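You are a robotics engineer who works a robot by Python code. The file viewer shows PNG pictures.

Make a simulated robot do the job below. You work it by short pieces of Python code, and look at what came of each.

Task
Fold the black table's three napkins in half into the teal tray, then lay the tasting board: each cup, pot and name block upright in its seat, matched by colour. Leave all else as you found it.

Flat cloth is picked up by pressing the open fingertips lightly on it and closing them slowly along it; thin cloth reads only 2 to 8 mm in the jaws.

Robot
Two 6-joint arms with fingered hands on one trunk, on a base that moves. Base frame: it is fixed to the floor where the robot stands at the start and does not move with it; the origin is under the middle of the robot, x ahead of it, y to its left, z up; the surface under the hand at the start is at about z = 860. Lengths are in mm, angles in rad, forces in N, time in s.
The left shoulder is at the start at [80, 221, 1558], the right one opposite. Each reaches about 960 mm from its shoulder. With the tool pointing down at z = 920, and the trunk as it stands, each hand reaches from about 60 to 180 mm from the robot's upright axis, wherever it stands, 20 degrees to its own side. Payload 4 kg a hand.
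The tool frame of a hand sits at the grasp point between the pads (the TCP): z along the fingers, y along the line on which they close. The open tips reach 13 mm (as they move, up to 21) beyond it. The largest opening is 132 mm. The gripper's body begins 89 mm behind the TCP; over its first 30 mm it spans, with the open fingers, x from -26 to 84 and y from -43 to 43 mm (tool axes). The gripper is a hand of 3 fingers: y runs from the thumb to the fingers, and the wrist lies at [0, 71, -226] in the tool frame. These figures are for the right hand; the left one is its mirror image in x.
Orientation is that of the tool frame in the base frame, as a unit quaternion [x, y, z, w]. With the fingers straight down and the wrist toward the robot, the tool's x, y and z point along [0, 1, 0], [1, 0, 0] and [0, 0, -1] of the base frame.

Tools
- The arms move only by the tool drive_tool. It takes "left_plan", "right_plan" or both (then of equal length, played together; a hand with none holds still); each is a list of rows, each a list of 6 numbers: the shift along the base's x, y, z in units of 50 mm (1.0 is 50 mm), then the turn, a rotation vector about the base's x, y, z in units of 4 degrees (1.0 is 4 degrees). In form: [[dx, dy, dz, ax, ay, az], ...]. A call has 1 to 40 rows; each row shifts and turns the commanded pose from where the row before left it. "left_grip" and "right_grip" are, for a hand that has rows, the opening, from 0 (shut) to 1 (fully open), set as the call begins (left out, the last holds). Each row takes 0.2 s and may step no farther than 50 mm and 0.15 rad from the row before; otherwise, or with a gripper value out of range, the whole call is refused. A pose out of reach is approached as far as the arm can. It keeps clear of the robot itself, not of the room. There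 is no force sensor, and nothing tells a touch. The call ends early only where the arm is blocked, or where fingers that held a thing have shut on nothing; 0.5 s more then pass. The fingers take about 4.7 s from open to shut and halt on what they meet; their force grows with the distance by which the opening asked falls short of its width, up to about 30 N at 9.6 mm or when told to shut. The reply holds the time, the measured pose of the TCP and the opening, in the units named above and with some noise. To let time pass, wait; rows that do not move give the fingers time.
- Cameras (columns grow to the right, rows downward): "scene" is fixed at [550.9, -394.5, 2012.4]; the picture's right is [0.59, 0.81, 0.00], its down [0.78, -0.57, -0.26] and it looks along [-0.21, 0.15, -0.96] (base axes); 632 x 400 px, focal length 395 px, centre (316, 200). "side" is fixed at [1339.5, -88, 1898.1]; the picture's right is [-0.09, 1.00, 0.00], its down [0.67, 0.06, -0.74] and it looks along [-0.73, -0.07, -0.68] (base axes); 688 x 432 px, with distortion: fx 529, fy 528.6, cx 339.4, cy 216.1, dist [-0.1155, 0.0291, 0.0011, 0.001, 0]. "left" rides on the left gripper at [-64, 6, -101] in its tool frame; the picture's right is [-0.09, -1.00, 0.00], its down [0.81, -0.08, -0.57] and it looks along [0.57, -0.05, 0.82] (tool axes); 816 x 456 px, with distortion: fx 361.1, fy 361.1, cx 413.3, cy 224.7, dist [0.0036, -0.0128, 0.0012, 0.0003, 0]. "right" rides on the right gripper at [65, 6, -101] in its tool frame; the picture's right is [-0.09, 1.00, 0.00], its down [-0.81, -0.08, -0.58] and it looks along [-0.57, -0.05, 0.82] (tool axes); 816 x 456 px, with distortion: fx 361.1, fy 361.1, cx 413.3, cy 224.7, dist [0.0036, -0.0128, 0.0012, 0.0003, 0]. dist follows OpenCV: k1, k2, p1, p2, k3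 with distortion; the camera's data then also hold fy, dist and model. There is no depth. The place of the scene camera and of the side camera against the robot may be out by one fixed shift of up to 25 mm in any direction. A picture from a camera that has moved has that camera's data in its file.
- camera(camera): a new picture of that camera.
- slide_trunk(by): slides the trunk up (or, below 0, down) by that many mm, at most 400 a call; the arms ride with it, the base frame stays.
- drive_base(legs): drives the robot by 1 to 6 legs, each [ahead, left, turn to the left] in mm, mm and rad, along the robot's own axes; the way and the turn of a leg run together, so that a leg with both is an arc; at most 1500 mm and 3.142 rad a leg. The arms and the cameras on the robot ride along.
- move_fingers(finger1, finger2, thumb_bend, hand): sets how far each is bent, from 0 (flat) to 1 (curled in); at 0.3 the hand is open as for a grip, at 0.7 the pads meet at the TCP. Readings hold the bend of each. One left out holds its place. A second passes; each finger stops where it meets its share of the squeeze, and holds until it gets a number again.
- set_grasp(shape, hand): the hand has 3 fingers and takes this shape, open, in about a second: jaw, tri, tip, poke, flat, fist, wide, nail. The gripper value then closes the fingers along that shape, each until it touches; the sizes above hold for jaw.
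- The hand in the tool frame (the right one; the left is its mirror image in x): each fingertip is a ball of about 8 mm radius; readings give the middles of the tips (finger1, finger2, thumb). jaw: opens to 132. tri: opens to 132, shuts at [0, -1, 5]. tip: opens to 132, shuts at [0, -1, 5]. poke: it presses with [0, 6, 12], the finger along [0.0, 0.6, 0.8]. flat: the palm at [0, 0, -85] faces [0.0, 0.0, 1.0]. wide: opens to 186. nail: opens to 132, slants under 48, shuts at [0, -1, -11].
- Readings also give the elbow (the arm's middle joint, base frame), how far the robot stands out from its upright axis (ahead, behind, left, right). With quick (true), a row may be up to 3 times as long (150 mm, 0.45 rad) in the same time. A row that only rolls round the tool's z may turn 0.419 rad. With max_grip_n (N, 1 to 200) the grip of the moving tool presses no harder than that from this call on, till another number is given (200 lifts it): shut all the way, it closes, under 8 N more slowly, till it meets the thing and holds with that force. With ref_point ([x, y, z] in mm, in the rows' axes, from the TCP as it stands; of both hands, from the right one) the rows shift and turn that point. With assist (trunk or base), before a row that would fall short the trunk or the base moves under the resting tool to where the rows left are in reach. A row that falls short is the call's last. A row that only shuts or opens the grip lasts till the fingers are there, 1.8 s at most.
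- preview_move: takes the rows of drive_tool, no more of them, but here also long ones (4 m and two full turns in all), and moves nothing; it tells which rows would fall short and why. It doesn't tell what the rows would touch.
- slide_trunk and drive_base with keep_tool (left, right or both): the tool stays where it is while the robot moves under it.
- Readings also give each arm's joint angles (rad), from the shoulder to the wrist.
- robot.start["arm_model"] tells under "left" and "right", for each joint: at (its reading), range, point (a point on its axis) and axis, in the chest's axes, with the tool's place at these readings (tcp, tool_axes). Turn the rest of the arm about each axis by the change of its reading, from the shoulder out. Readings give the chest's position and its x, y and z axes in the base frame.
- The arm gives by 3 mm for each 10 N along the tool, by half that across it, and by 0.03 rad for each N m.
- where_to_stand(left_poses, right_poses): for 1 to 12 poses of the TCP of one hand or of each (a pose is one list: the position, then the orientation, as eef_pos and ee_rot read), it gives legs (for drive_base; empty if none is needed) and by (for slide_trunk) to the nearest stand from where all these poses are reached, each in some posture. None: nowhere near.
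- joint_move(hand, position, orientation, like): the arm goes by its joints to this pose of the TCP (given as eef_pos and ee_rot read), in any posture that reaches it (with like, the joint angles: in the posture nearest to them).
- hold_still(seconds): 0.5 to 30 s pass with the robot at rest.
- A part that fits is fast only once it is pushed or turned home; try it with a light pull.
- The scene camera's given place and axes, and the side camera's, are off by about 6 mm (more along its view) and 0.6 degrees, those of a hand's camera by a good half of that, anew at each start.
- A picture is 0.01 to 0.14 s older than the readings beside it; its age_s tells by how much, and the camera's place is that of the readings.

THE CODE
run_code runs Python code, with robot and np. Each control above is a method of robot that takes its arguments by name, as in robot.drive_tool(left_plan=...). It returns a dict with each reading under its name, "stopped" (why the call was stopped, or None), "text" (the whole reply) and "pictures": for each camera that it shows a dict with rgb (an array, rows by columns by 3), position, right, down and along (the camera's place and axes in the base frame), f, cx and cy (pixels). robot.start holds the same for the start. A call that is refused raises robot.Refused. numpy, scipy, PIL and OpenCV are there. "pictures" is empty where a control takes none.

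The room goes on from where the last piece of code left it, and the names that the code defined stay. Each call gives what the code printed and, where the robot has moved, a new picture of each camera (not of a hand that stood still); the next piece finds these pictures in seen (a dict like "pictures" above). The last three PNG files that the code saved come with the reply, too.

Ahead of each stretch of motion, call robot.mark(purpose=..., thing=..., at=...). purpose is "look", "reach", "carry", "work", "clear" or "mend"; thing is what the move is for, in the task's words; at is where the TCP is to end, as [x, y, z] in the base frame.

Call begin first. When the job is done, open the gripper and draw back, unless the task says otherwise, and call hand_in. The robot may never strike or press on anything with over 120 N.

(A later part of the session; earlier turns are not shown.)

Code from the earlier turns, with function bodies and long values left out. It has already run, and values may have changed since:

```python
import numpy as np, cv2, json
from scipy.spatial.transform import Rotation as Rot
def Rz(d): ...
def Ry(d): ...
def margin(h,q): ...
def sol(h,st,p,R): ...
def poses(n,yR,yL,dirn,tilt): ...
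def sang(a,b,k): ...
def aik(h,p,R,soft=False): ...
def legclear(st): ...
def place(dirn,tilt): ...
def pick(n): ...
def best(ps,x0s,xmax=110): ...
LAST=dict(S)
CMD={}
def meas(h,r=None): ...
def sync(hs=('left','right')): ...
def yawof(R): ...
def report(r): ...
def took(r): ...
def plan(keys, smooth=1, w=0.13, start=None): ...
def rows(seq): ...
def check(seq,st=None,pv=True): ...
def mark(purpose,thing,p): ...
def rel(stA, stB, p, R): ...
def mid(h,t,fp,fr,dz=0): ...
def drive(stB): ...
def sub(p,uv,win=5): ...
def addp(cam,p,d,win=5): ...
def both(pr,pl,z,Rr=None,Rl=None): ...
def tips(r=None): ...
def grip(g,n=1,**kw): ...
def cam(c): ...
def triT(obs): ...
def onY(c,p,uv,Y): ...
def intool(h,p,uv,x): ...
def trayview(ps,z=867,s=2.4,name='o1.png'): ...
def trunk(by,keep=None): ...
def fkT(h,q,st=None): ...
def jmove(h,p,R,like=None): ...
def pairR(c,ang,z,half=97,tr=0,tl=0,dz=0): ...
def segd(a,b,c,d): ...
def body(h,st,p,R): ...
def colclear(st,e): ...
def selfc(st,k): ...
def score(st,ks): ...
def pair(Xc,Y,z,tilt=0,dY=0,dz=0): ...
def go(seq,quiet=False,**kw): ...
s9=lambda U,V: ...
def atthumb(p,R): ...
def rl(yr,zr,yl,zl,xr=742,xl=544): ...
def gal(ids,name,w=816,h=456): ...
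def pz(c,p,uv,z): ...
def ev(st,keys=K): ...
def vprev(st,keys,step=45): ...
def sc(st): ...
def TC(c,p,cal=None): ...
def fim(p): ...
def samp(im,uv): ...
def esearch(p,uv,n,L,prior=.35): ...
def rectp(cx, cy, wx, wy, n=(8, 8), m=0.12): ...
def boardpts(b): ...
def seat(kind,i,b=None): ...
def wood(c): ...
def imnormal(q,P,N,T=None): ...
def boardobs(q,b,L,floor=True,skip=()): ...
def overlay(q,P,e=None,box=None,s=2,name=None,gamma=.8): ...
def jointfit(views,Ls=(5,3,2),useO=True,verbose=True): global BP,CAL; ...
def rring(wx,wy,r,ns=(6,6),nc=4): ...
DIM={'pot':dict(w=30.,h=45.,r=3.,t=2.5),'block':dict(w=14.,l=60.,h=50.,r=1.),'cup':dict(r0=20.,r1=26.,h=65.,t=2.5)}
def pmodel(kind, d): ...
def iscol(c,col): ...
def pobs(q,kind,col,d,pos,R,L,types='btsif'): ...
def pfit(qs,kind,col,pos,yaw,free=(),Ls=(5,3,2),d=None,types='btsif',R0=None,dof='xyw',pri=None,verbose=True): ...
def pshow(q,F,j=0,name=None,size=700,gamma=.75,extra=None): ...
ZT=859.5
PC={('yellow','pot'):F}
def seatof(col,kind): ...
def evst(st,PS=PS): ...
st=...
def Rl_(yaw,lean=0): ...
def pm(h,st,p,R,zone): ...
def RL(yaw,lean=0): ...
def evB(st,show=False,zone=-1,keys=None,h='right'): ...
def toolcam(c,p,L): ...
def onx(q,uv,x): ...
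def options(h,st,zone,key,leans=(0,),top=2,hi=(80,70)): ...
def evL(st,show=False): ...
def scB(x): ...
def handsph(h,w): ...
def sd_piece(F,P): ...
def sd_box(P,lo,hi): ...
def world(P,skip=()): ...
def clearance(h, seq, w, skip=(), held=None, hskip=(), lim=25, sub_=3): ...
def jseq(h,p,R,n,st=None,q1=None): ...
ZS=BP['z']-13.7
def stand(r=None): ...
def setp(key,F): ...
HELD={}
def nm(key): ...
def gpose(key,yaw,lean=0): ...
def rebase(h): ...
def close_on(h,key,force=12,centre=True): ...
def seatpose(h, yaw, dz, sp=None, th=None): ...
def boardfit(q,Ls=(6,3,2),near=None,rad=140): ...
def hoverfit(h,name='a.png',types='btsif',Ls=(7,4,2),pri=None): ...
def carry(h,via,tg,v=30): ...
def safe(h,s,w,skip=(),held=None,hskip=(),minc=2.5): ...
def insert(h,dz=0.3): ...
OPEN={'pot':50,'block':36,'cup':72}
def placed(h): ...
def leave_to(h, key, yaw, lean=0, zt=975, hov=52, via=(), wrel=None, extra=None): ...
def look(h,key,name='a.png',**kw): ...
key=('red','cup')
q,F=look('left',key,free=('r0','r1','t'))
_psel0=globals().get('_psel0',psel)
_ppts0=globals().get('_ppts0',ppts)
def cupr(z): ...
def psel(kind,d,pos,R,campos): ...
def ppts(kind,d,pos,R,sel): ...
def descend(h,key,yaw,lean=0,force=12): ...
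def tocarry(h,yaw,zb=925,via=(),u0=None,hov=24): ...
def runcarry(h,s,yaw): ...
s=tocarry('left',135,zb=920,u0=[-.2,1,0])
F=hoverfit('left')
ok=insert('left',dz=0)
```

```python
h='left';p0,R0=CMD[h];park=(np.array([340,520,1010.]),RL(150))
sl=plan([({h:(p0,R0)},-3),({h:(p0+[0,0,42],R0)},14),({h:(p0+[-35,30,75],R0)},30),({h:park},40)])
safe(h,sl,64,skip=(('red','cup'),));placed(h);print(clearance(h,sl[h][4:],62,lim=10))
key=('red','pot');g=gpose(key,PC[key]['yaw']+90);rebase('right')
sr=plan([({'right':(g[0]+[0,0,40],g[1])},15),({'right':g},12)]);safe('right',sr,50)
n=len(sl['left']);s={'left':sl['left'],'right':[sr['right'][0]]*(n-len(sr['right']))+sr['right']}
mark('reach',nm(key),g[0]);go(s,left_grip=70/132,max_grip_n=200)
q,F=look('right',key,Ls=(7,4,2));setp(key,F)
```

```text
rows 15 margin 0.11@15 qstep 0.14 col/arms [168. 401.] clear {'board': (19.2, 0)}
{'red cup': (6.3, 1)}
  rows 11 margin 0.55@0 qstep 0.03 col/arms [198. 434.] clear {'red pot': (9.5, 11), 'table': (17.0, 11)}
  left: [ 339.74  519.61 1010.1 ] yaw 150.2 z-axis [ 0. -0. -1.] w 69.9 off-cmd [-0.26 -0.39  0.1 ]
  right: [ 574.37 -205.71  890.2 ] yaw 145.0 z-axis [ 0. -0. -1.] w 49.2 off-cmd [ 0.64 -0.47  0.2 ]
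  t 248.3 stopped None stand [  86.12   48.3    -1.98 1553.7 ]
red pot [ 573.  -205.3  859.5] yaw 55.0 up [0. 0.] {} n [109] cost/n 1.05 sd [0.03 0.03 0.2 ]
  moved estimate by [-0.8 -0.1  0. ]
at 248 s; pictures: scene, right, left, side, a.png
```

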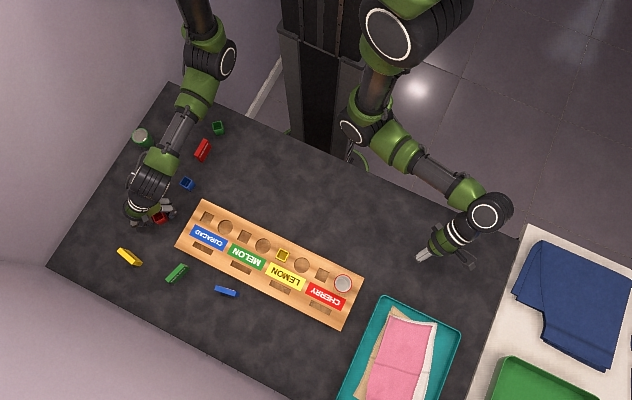

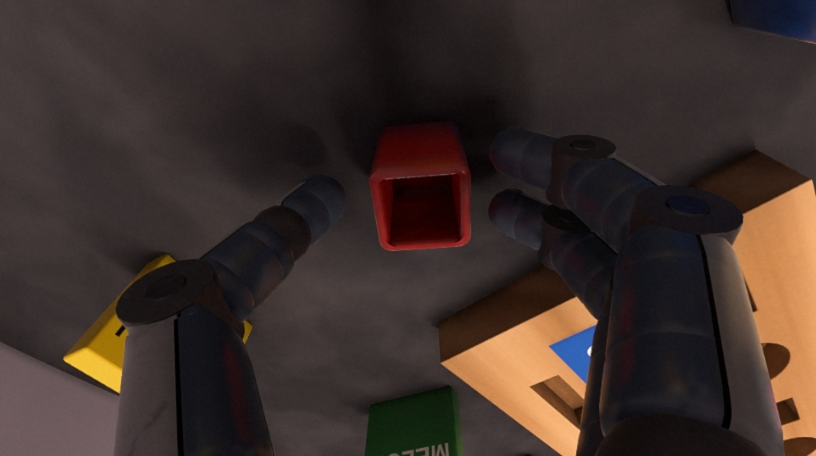

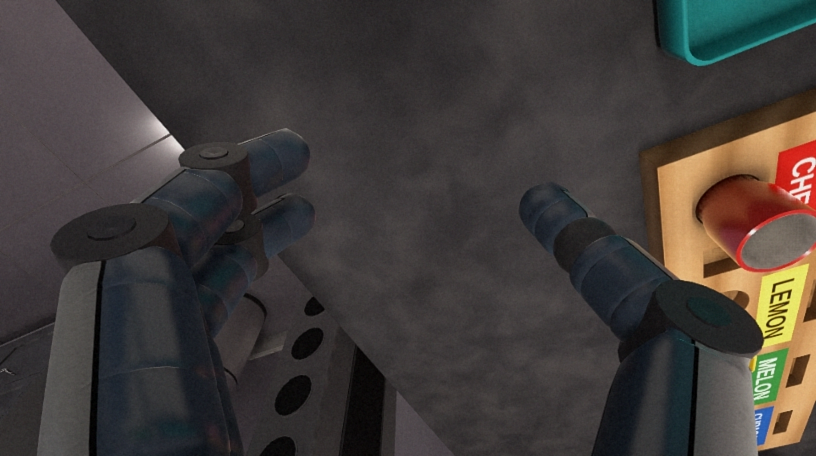

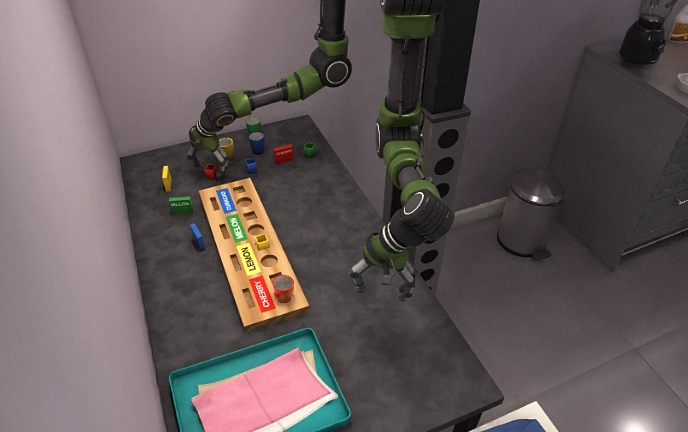

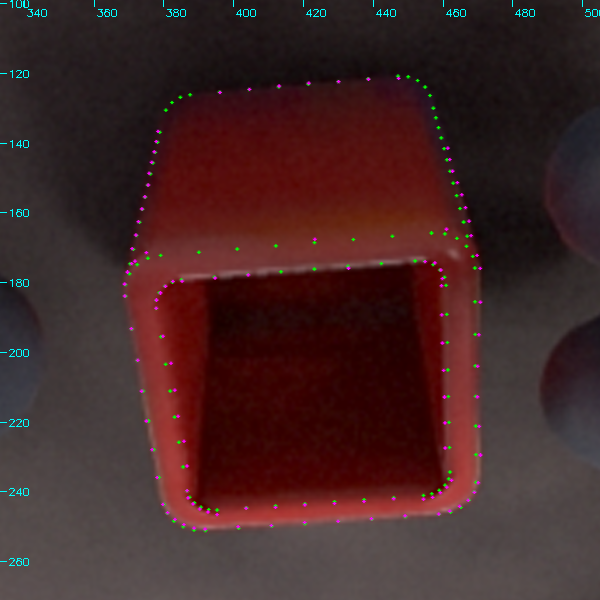

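```python
h='right';close_on(h,key)
s=tocarry(h,180,zb=928);runcarry(h,s,180)
F=hoverfit(h)
```

```text
width 24.6 tips [[11.8, 22.4, 6.6], [-12.7, 20.3, 6.1], [0.2, -21.9, 4.3]] in hand [ 0.4 -0.4 30.6]
  rows 21 margin 0.45@21 qstep 0.12 col/arms [189. 210.] clear {'red cup': (19.9, 21), 'table': (17.0, 0), 'held-yellow pot': (12.2, 15), 'held-red cup': (21.3, 21), 'held-board': (10.3, 21)}
  width 25.8
red pot [515.7 296.6 895. ] yaw 90.2 up [ 1.4 -1.9] {} n [89] cost/n 1.11 sd [0.14 0.22 0.12 0.28 0.22 0.22]
  board shift [-0.06 -0.3   0.12 -0.09] n 75 sd [0.12 0.17 0.22 0.11]
  in hand [ 0.4 -0.4 30.6] -> [-1.2  0.2 30.5] seat-piece [  0.7  -1.8 -10.4]
at 255 s; pictures: scene, right, side, a.png
```

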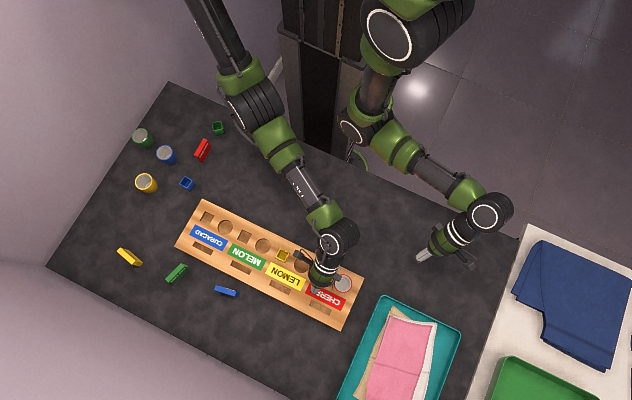

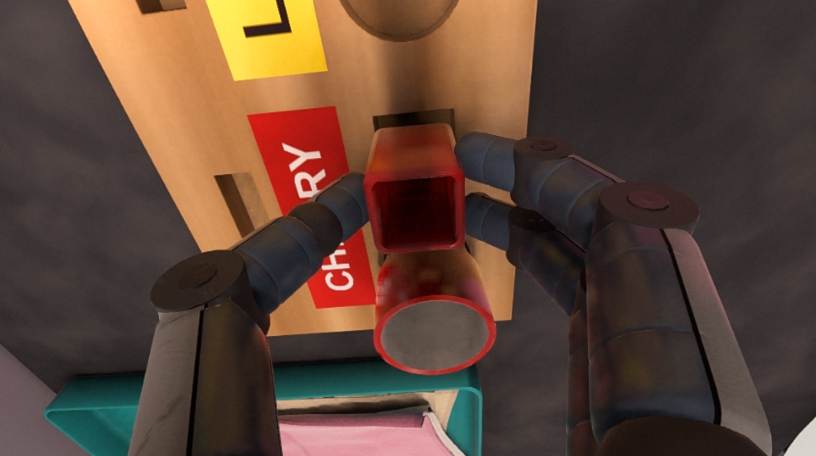

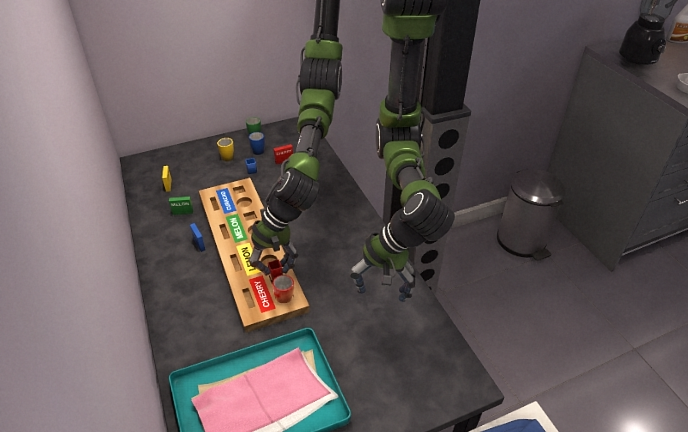

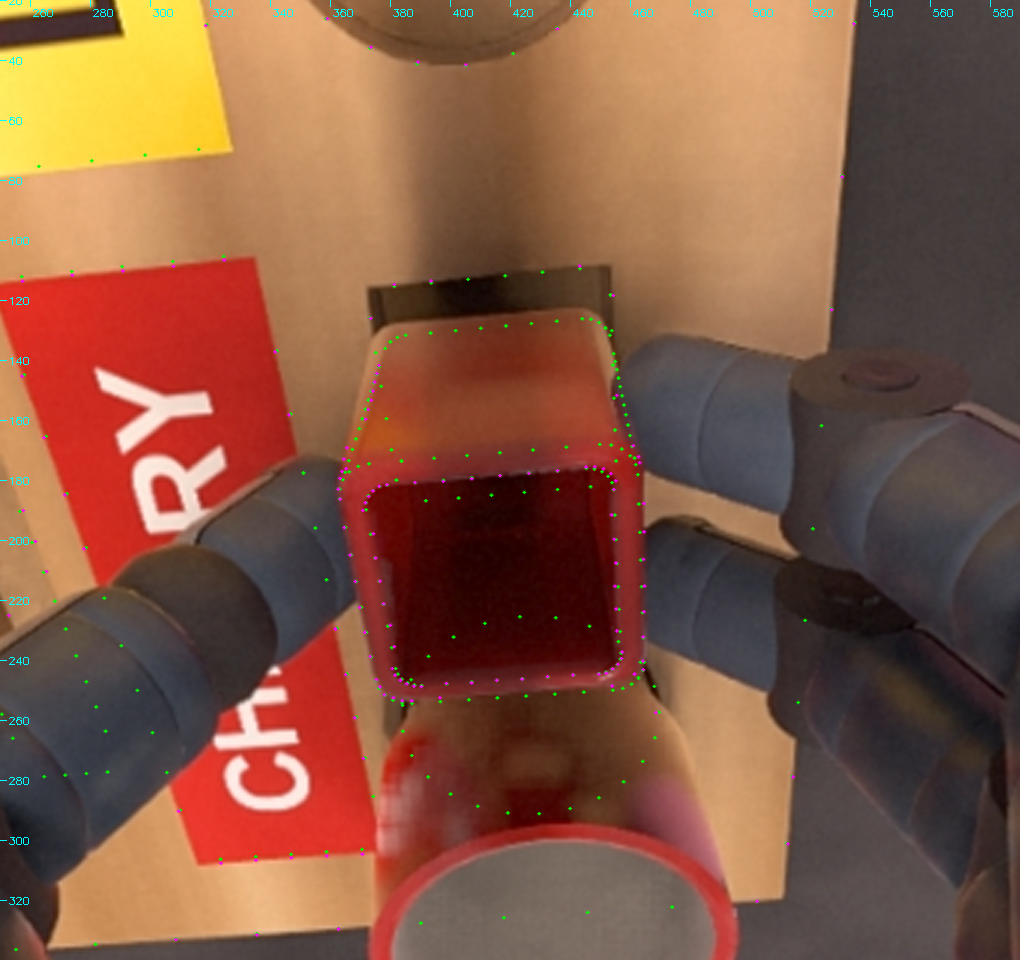

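```python
NOCOL=''
def pobs(q,kind,col,d,pos,R,L,types='btsif'):
    sel=psel(kind,d,pos,R,q['position']);P,N,Tg=ppts(kind,d,pos,R,sel);uv,n=imnormal(q,P,N,Tg);H,W=q['rgb'].shape[:2];ty=sel[3]
    ok=(uv[:,0]>L+3)&(uv[:,0]<W-L-4)&(uv[:,1]>L+3)&(uv[:,1]<H-L-4)&np.isin(ty,list(types));i=np.where(ok)[0]
    if not len(i):return tuple(s[i] for s in sel),np.zeros((0,2)),np.zeros((0,2))
    t,g=esearch(q,uv[i],n[i],L);e=uv[i]+n[i]*t[:,None];im=fim(q)
    cin=samp(im,e-n[i]*1.8);ci=iscol(cin,col);co=iscol(samp(im,e+n[i]*2.5),col)
    good=ci&(g>5)&(~co|np.isin(ty[i],['i','f']))
    if NOCOL:good|=np.isin(ty[i],list(NOCOL))&(g>9)&~((cin[:,2]>cin[:,0])&(col in('red','yellow')))
    good&=np.abs(t)<L-.2
    return tuple(s[i[good]] for s in sel),e[good],n[i[good]]
_hf=hoverfit
def hoverfit(h,nocol='bs',**kw):
    global NOCOL
    NOCOL=nocol
    try:return _hf(h,**kw)
    finally:NOCOL=''
HELD[h].update(pos=np.array([.4,-.4,30.6]),R=meas(h)[1].T@Rz(90))
F=hoverfit(h,types='btsi',Ls=(6,4,2))
```

```text
red pot [517.  294.8 895.1] yaw 89.7 up [-0.5  0.3] {} n [106] cost/n 1.13 sd [0.09 0.07 0.11 0.11 0.14 0.2 ]
  board shift [-0.04 -0.33  0.13 -0.08] n 75 sd [0.12 0.17 0.22 0.11]
  in hand [ 0.4 -0.4 30.6] -> [ 0.6 -1.1 30.4] seat-piece [ -0.6   0.  -10.5]
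at 255 s; pictures: a.png
```

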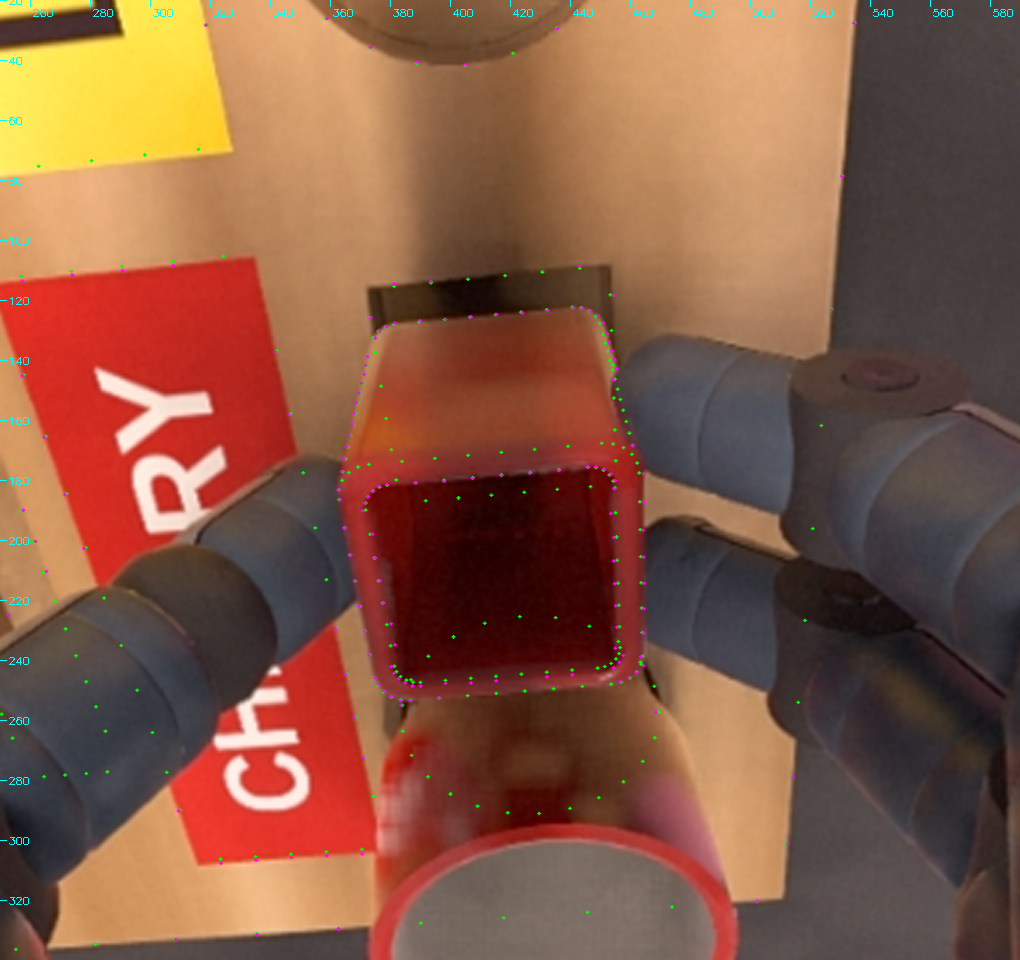

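```python
ok=insert(h);print(ok)
if ok:
    key=('blue','pot');g=leave_to(h,key,88,zt=962)
    q,F=look(h,key)
```

```text
rows 8 margin 0.33@8 qstep 0.03 col/arms [187. 211.] clear {'red cup': (20.1, 0), 'board': (3.7, 8)}
  off target [ 0.6 -0.2  0.2] width 25.8
red pot [517.8 294.6 871.7] yaw 89.6 up [-1.3 -0.2] {} n [92] cost/n 1.08 sd [0.2  0.28 0.18 0.3  0.31 0.22]
  from seat [ 1.5 -0.2  0.9]
True
  rows 21 margin 0.20@17 qstep 0.13 col/arms [187. 212.] clear {'board': (3.9, 2)}
  leaving {'red pot': (5.1, 0)}
blue pot [ 448.7 -186.7  859.5] yaw -4.8 up [0. 0.] {} n [67] cost/n 0.95 sd [0.06 0.06 0.41]
  moved estimate by [-0.5  1.9  0. ]
at 263 s; pictures: scene, right, side, a.png
```

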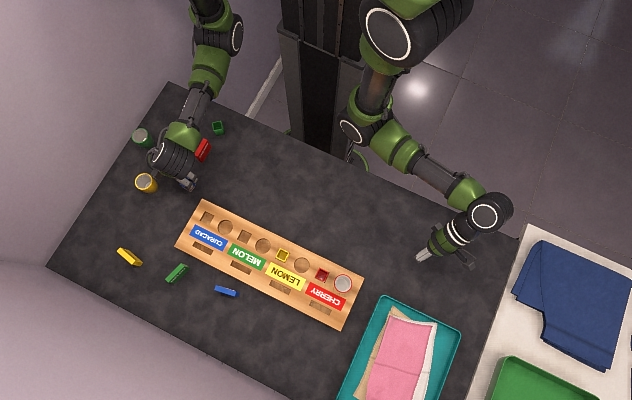

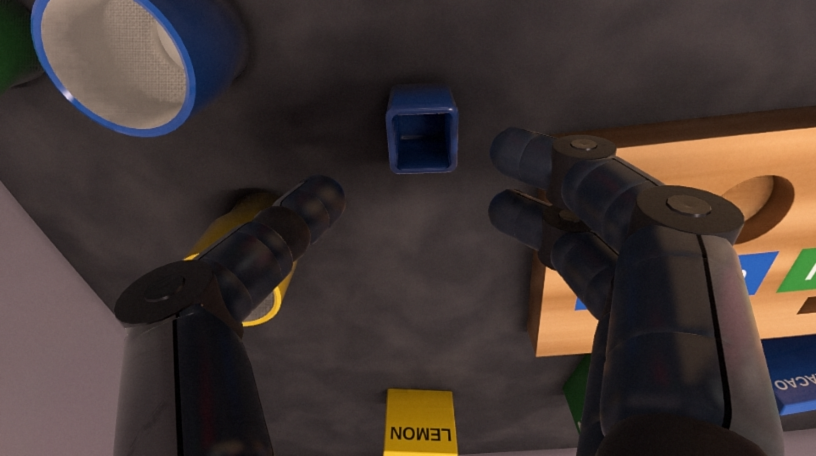

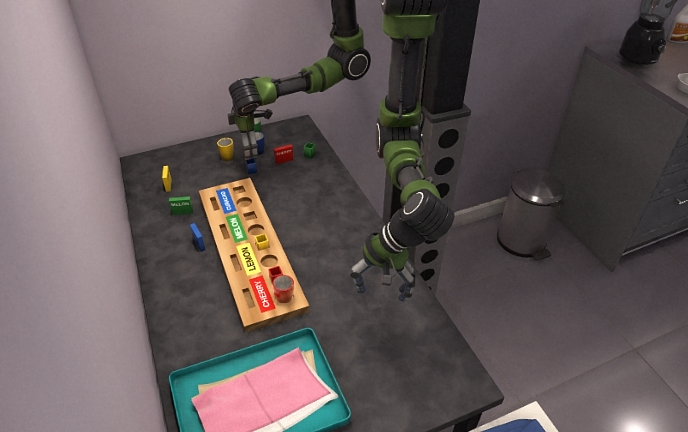

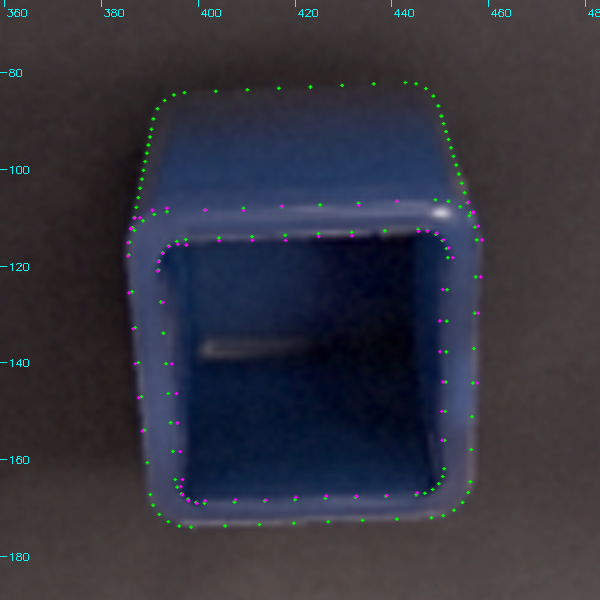

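```python
setp(key,F);descend(h,key,F['yaw']+90)
s=tocarry(h,90,zb=908);runcarry(h,s,90)
F=hoverfit(h,types='btsi',Ls=(6,4,2))
```

```text
rows 7 margin 0.24@0 qstep 0.04 col/arms [188. 402.] clear {'blue pot': (9.4, 7), 'blue cup': (21.6, 7), 'board': (13.2, 7), 'table': (17.0, 7)}
  at [ 0.4  0.1 -0.4]
  width 26.4 tips [[12.5, 21.0, 5.3], [-12.0, 20.6, 4.5], [-0.1, -21.2, 4.4]] in hand [ 0.4  0.1 30.1]
  rows 10 margin 0.13@7 qstep 0.07 col/arms [189. 370.] clear {'board': (22.6, 0), 'table': (16.5, 0), 'held-board': (10.3, 10)}
  width 26.4
blue pot [514.8 -80.4 894.8] yaw -0.5 up [0.8 1.7] {} n [62] cost/n 0.94 sd [0.07 0.09 0.13 0.15 0.13 0.25]
  board shift [-0.54 -0.2   0.29  0.05] n 96 sd [0.11 0.14 0.19 0.07]
  in hand [ 0.4  0.1 30.1] -> [ 0.6 -0.5 30.1] seat-piece [ -0.    0.3 -10. ]
at 268 s; pictures: scene, right, side, a.png
```

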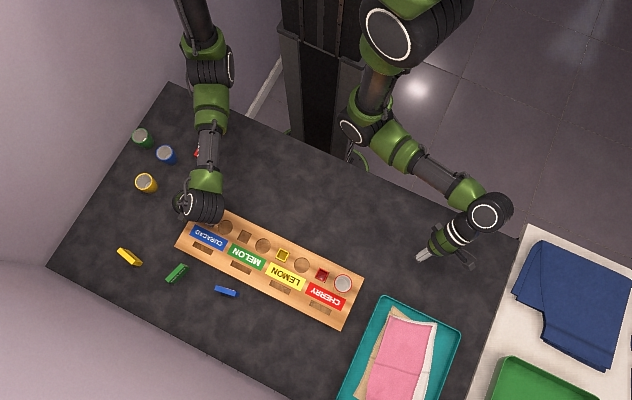

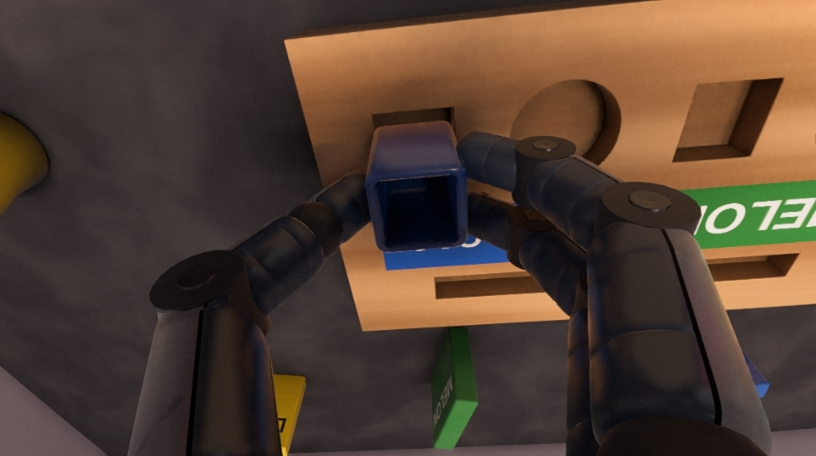

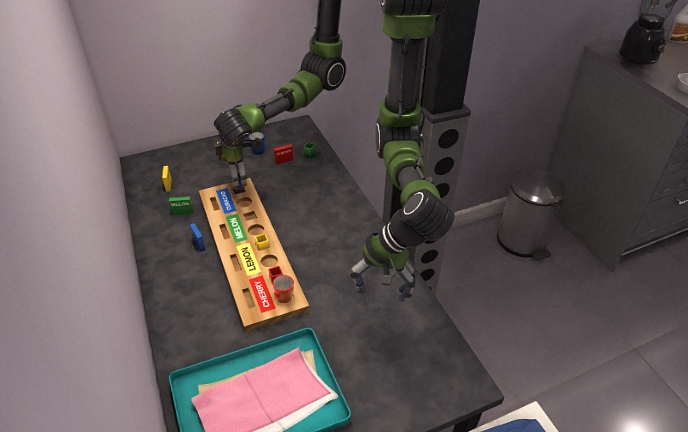

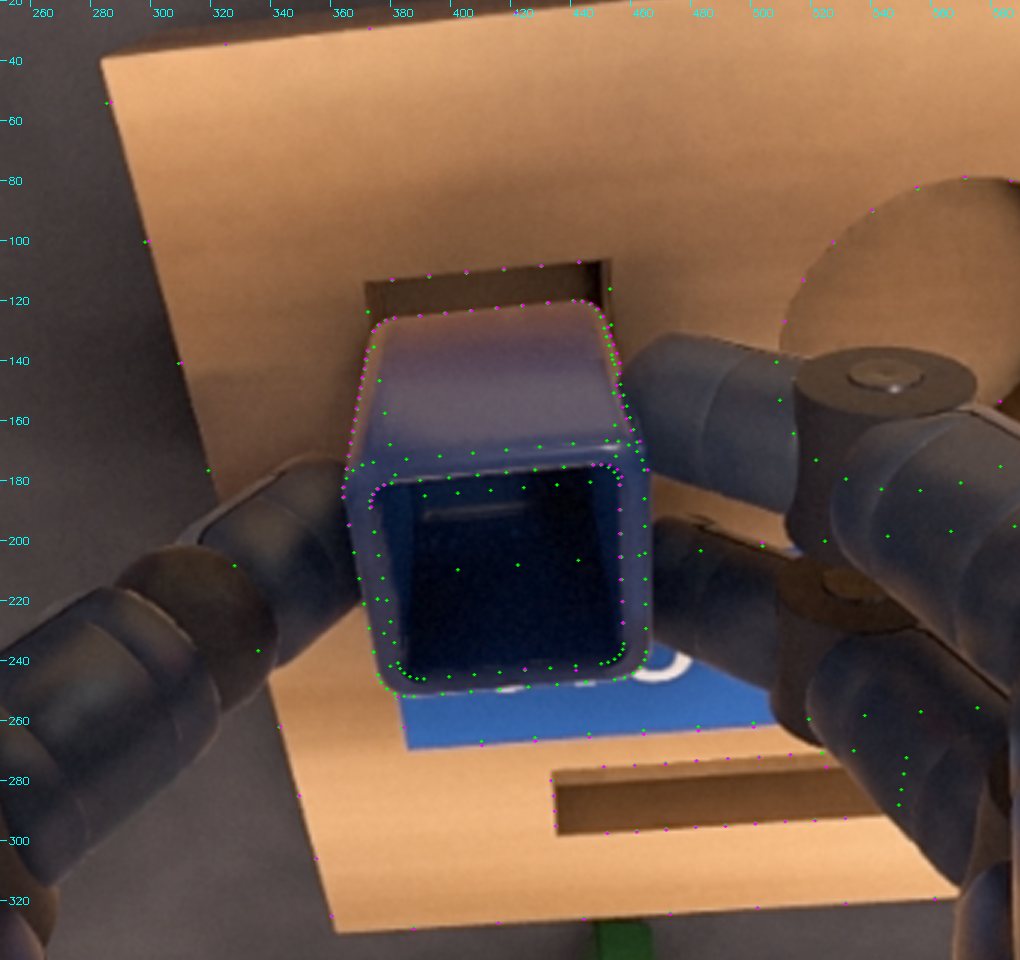

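```python
ok=insert(h);print(ok)
if ok:
    key=('red','block');g=leave_to(h,key,91.3,lean=15,zt=952,hov=50)
    q,F=look(h,key)
```

```text
rows 8 margin 0.13@0 qstep 0.02 col/arms [189. 369.] clear {'board': (3.5, 8)}
  off target [ 0.1 -0.3 -0. ] width 26.4
blue pot [515.3 -81.1 870.8] yaw -0.6 up [-0.3  1.2] {} n [29] cost/n 0.78 sd [0.44 0.49 0.29 0.7  0.5  0.45]
  from seat [ 0.6 -1.  -0.1]
True
  rows 15 margin 0.13@7 qstep 0.12 col/arms [189. 371.] clear {'board': (3.4, 2)}
  leaving {'blue pot': (5.5, 0)}
red block [ 336.4 -196.3  859.5] yaw -88.8 up [0. 0.] {} n [75] cost/n 0.56 sd [0.09 0.03 0.08]
  moved estimate by [-1.8  1.3  0. ]
at 275 s; pictures: scene, right, side, a.png
```

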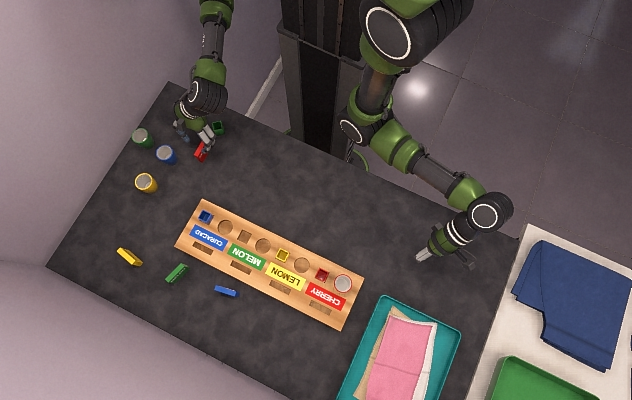

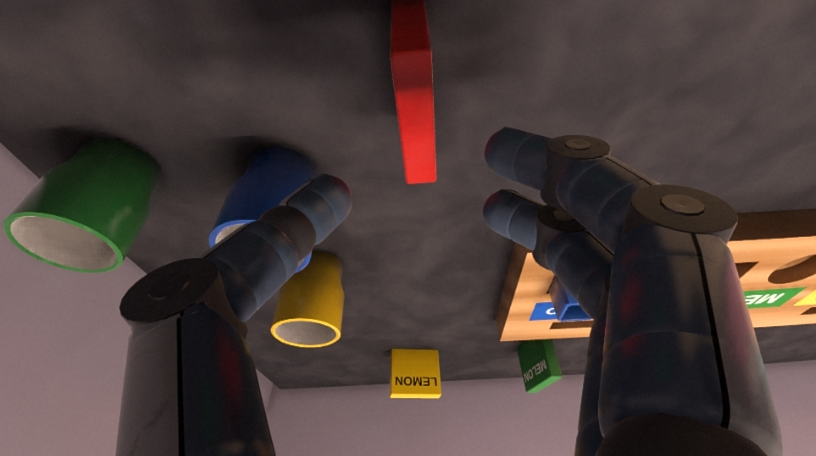

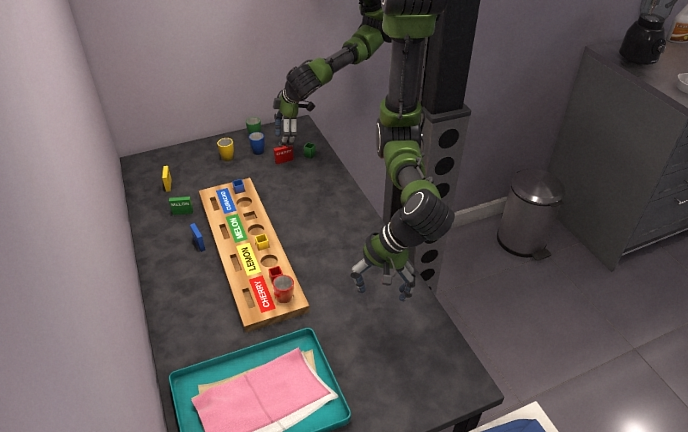

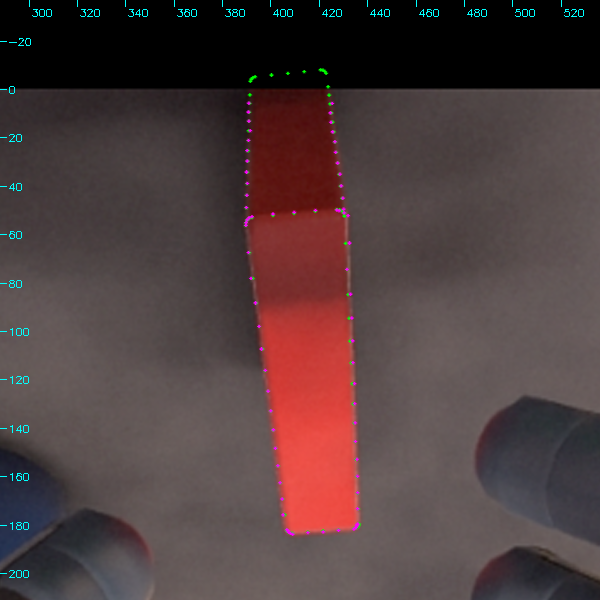

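```python
setp(key,F)
for k in [('green','cup'),('blue','cup'),('yellow','cup'),('yellow','block')]:
    F_=pfit([q],k[1],k[0],PC[k]['pos'],PC[k]['yaw'],Ls=(6,4,2));print('   ',(F_['pos']-PC[k]['pos']).round(1))
    if k[0]!='blue':setp(k,F_)
def descend(h,key,yaw,lean=0,force=12):
    g=gpose(key,yaw,lean);s=plan([({h:(g[0]+[0,0,32],g[1])},14),({h:g},13)]);w=OPEN[key[1]];safe(h,s,max(w,LAST[h+'_width']-8))
    kw={h+'_grip':w/132} if abs(w-LAST[h+'_width'])>4 else {}
    mark('reach',nm(key),g[0]);go(s,quiet=True,**kw);print('  at',(meas(h)[0]-g[0]).round(1));close_on(h,key,force)
descend(h,key,F['yaw']+180,15)
s=tocarry(h,180,zb=932,via=[(585,200,.85)]);runcarry(h,s,180)
F=hoverfit(h,types='btsf',Ls=(6,4,2))
```

```text
green cup [ 385.5 -376.6  859.5] yaw 0.0 up [0. 0.] {} n [113] cost/n 0.67 sd [0.07 0.07]
    [-2.  -1.3  0. ]
blue cup [ 399.9 -281.4  859.5] yaw 0.0 up [0. 0.] {} n [40] cost/n 0.53 sd [0.16 0.13]
    [-1.9  1.2  0. ]
yellow cup [ 505.2 -288.8  859.5] yaw 0.0 up [0. 0.] {} n [116] cost/n 0.64 sd [0.14 0.08]
    [-0.8 -2.8  0. ]
yellow block [ 716.3 -218.6  859.5] yaw -10.5 up [0. 0.] {} n [100] cost/n 0.32 sd [0.27 0.11 0.78]
    [5.1 0.2 0. ]
  rows 7 margin 0.40@0 qstep 0.04 col/arms [190. 381.] clear {'red block': (11.3, 7)}
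  at [ 0.2  0.4 -0.2]
  width 11.1 tips [[12.0, 14.0, 4.9], [-11.5, 12.8, 4.9], [-0.2, -13.7, 2.6]] in hand [10.5 -0.3 40.2]
  rows 24 margin 0.24@24 qstep 0.15 col/arms [189. 260.] clear {'held-board': (10.3, 24)}
  width 10.8
red block [599.8 327.7 894.7] yaw -2.3 up [-3.  -0.4] {} n [82] cost/n 1.05 sd [0.09 0.1  0.09 0.17 0.1  0.09]
  board shift [-0.17 -0.05 -0.4   0.05] n 32 sd [0.15 0.49 0.28 0.2 ]
  in hand [10.5 -0.3 40.2] -> [10.9 -2.  40.1] seat-piece [ -1.4   1.1 -10.6]
at 284 s; pictures: scene, right, side, a.png
```

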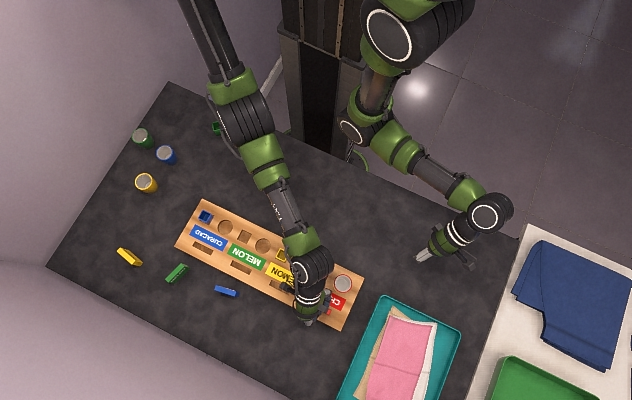

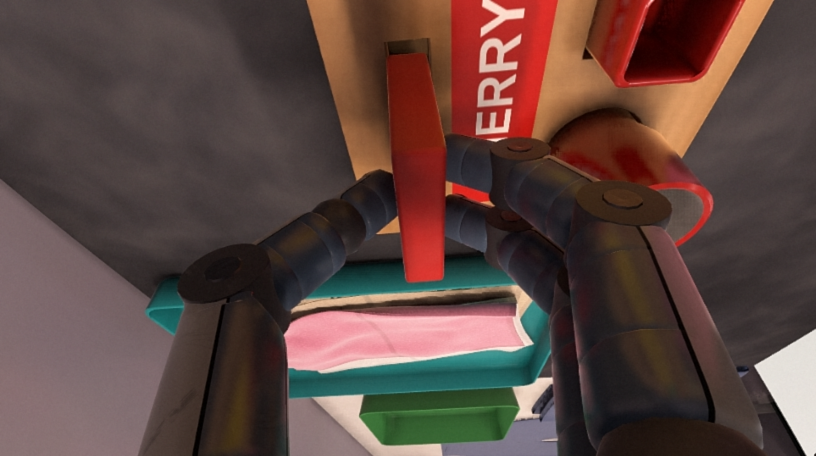

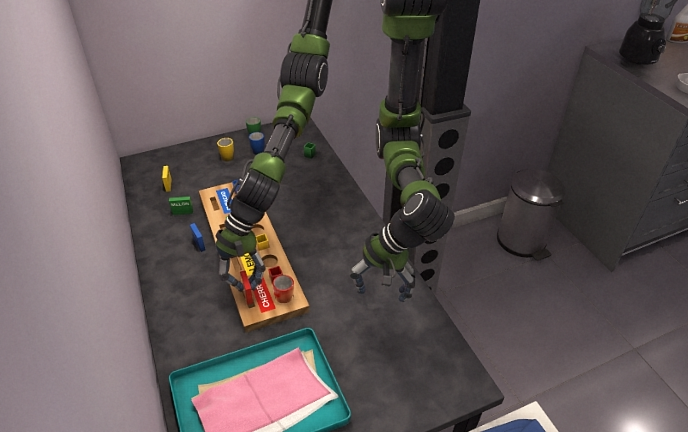

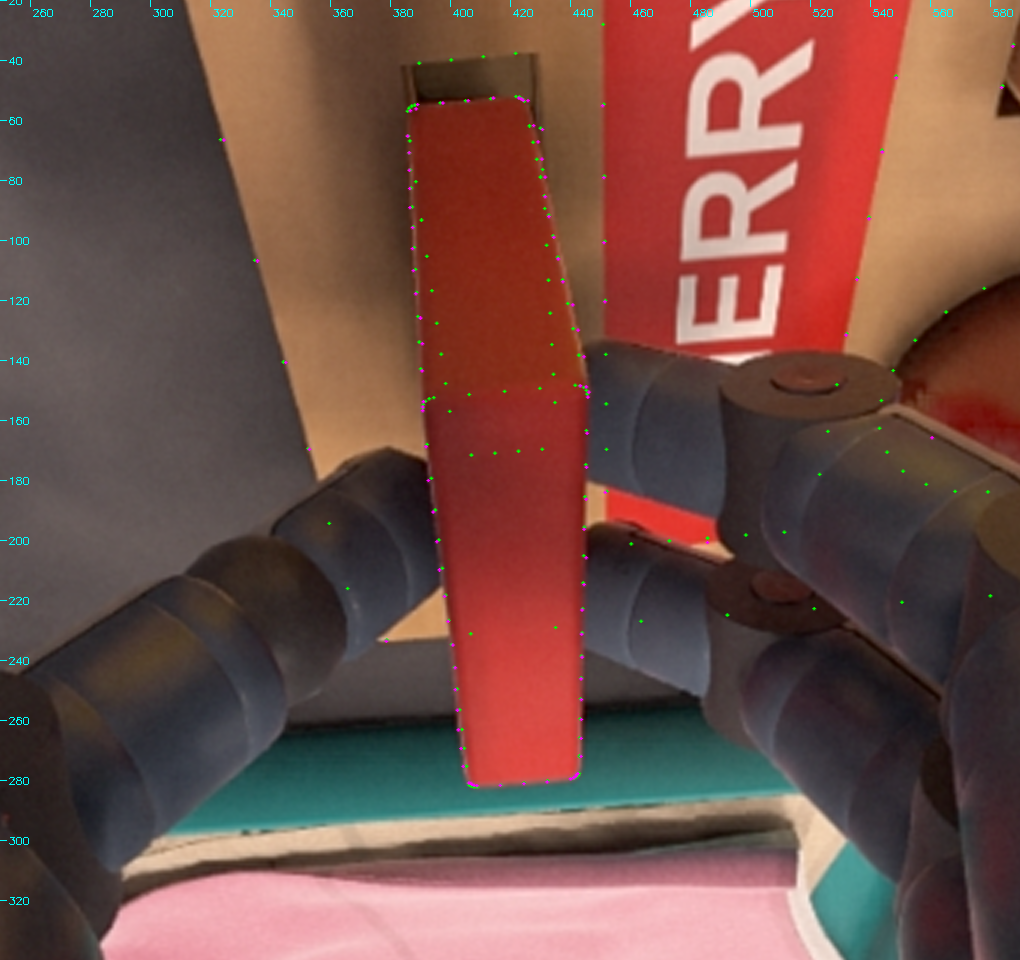

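```python
def insert(h,dz=0.3):
    H=HELD[h];y=yawof(CMD[h][1]);a=seatpose(h,y,19,H['sp'],H['th']);b_=seatpose(h,y,dz,H['sp'],H['th'])
    s=plan([({h:a},-2),({h:(a[0]+[0,0,-7],a[1])},-3),({h:b_},6)],smooth=1)
    safe(h,s,LAST[h+'_width'],skip=(H['key'],),minc=1.5);mark('carry',nm(H['key']),b_[0]);go(s,quiet=True)
    p,R=meas(h);print('  off target',(p-b_[0]).round(1),'width',LAST[h+'_width'])
    q=TC(h,cam(h));col,kind=H['key']
    F=pfit([q],kind,col,p+R@H['pos'],0,R0=R@H['R'],dof='xyzuvw',pri=dict(x=2,y=2,z=1,u=1,v=1,w=2),Ls=(5,3,2),types='tsif');print('  from seat',(F['pos']-[H['sp'][0],H['sp'][1],ZS]).round(1))
    return abs(p[2]-b_[0][2])<2.5 and abs(F['pos'][2]-ZS)<4
ok=insert(h);print(ok)
st=stand()
for ln in(0,-8):print([round(pm('right',st,[251,-193,z],RL(130,ln),-1),2) for z in(890,940,970)])
```

```text
rows 9 margin -0.09@9 qstep 0.07 col/arms [187. 260.] clear {'red cup': (20.0, 9), 'board': (12.6, 9)}
Traceback (most recent call last):
  File "code144", line 10, in <module>
    ok=insert(h);print(ok)
  File "code144", line 5, in insert
    safe(h,s,LAST[h+'_width'],skip=(H['key'],),minc=1.5);mark('carry',nm(H['key']),b_[0]);go(s,quiet=True)
    ~~~~^^^^^^^^^^^^^^^^^^^^^^^^^^^^^^^^^^^^^^^^^^^^^^^^
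  File "code130", line 8, in safe
    if min(ms)<min(0.02,ms[0]-.01) or any(v[0]<minc for v in c.values()) or np.abs(np.diff(qs,axis=0)).max()>.45:raise Exception('unsafe plan')
                                                                                                                 ^^^^^^^^^^^^^^^^^^^^^^^^^^^^^^
Exception: unsafe plan
at 284 s; pictures: none, as the robot has not moved
```

```python
def insert(h,dz=0.3,tilt=1.0):
    H=HELD[h];y=yawof(CMD[h][1]);R0=CMD[h][1];_,R1=seatpose(h,y,0,H['sp'],H['th'])
    rv=Rot.from_matrix(R1@R0.T).as_rotvec();R1=Rot.from_rotvec(rv*[tilt,tilt,1]).as_matrix()@R0
    ref=H['pos']+H['R']@[0,0,5];P=lambda dz:np.array([H['sp'][0],H['sp'][1],ZS+5+dz])-R1@ref
    a=(P(19),R1);b_=(P(dz),R1)
    s=plan([({h:a},-2),({h:(a[0]+[0,0,-7],a[1])},-3),({h:b_},6)],smooth=1)
    safe(h,s,LAST[h+'_width'],skip=(H['key'],),minc=1.5);mark('carry',nm(H['key']),b_[0]);go(s,quiet=True)
    p,R=meas(h);print('  off target',(p-b_[0]).round(1),'width',LAST[h+'_width'])
    q=TC(h,cam(h));col,kind=H['key']
    F=pfit([q],kind,col,p+R@H['pos'],0,R0=R@H['R'],dof='xyzuvw',pri=dict(x=2,y=2,z=1,u=1,v=1,w=2),Ls=(5,3,2),types='tsif');print('  from seat',(F['pos']-[H['sp'][0],H['sp'][1],ZS]).round(1))
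    return abs(p[2]-b_[0][2])<2.5 and abs(F['pos'][2]-ZS)<4
ok=insert(h,dz=.6,tilt=0.1);print(ok)
st=stand()
for ln in(0,-8):print([round(pm('right',st,[251,-193,z],RL(130,ln),-1),2) for z in(890,940,970)])
```

```text
rows 9 margin 0.07@9 qstep 0.04 col/arms [187. 260.] clear {'red cup': (17.2, 9), 'board': (12.2, 9)}
  off target [0.4 0.8 0.4] width 10.8
red block [598.4 327.6 873.1] yaw -0.2 up [-2.1 -0.4] {} n [62] cost/n 0.52 sd [0.14 0.31 0.18 0.2  0.15 0.08]
  from seat [ 0.1 -1.2  2.3]
True
[np.float64(0.32), np.float64(0.23), np.float64(0.18)]
[np.float64(0.4), np.float64(0.33), np.float64(0.29)]
at 287 s; pictures: scene, right, side
```

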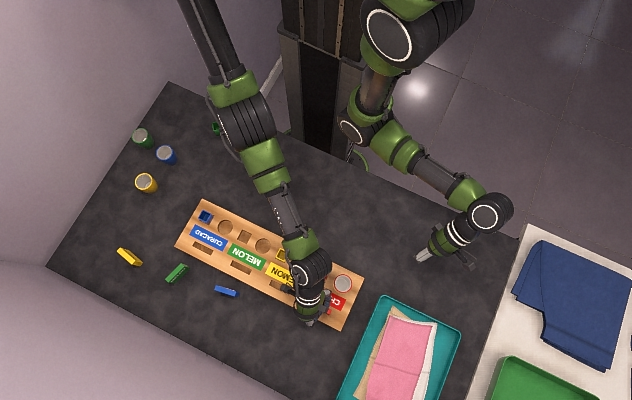

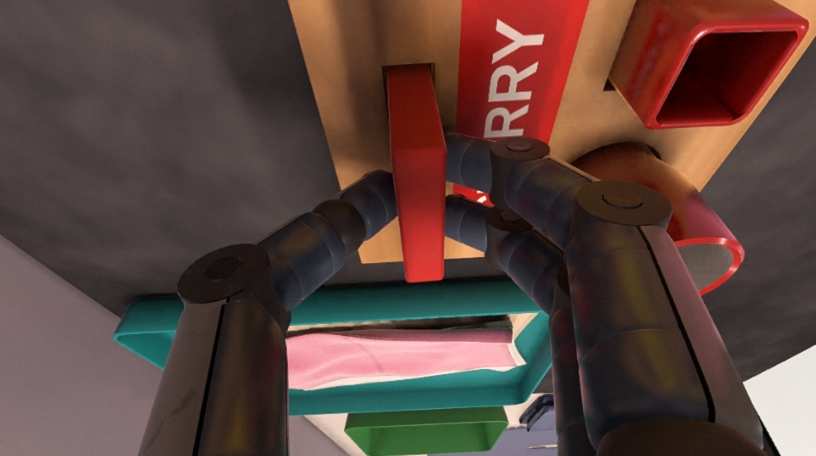

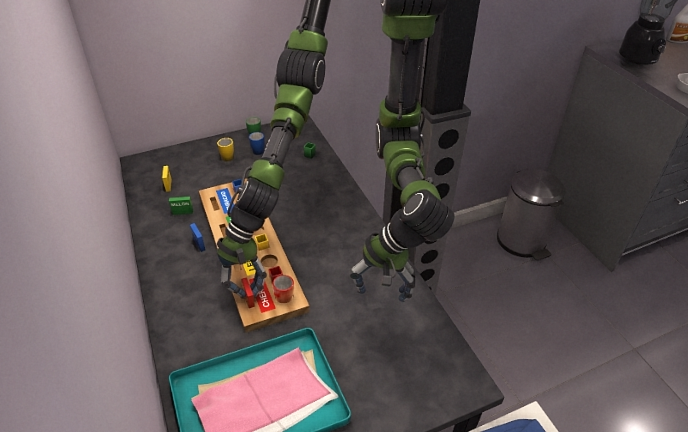

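```python
key=('green','pot');g=leave_to(h,key,131,zt=962,wrel=32,hov=55)
q,F=look(h,key)
```

```text
rows 24 margin 0.07@0 qstep 0.17 col/arms [187. 253.] clear {'red cup': (9.4, 2), 'red pot': (19.9, 0), 'board': (12.2, 0)}
  leaving {'red block': (4.6, 0)}
green pot [ 248.5 -193.1  859.5] yaw 40.8 up [0. 0.] {} n [106] cost/n 0.60 sd [0.04 0.04 0.23]
  moved estimate by [-2.5 -0.3  0. ]
at 293 s; pictures: scene, right, side, a.png
```

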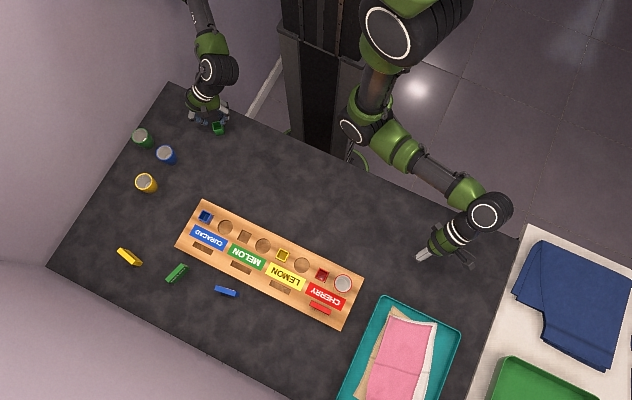

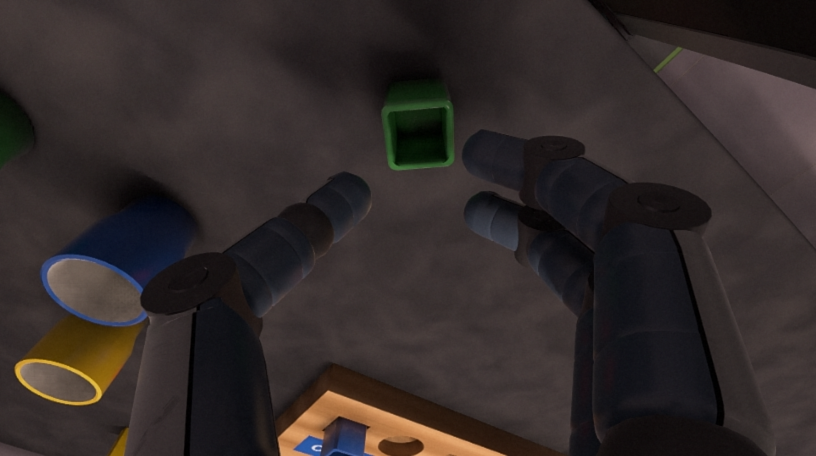

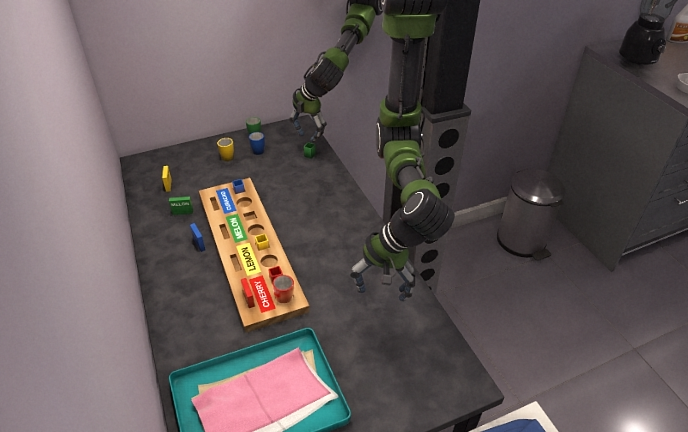

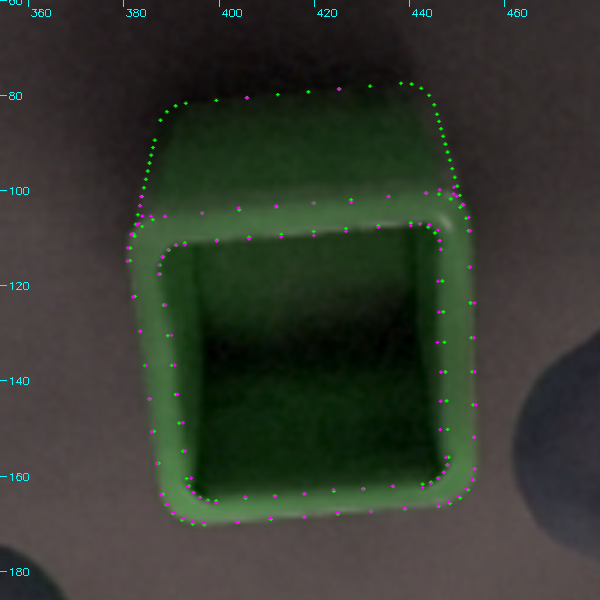

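```python
setp(key,F)
F_=pfit([q],'cup','blue',PC[('blue','cup')]['pos'],0,Ls=(6,4,2));setp(('blue','cup'),F_)
descend(h,key,F['yaw']+90)
s=tocarry(h,180,zb=912);runcarry(h,s,180)
F=hoverfit(h,types='btsi',Ls=(6,4,2))
```

```text
blue cup [ 400.  -281.6  859.5] yaw 0.0 up [0. 0.] {} n [94] cost/n 0.56 sd [0.08 0.05]
  rows 7 margin 0.27@0 qstep 0.04 col/arms [190. 379.] clear {'green pot': (9.5, 6), 'table': (17.0, 7)}
  at [ 0.2 -0.5  0.3]
  width 27.3 tips [[11.9, 20.6, 5.5], [-12.5, 20.9, 4.8], [0.9, -20.3, 2.7]] in hand [-0.2  0.5 30.7]
  rows 16 margin 0.30@3 qstep 0.11 col/arms [190. 317.] clear {'table': (17.1, 0), 'held-board': (10.3, 16)}
  width 26.4
green pot [516.3  45.5 894.8] yaw 89.0 up [-0.5 -0.5] {} n [112] cost/n 1.13 sd [0.08 0.07 0.1  0.1  0.14 0.2 ]
  board shift [-0.45 -0.26  0.06 -0.03] n 115 sd [0.1  0.12 0.16 0.07]
  in hand [-0.2  0.5 30.7] -> [ 0.5 -0.8 30.7] seat-piece [ -1.1  -0.6 -10.2]
at 301 s; pictures: scene, right, side, a.png
```

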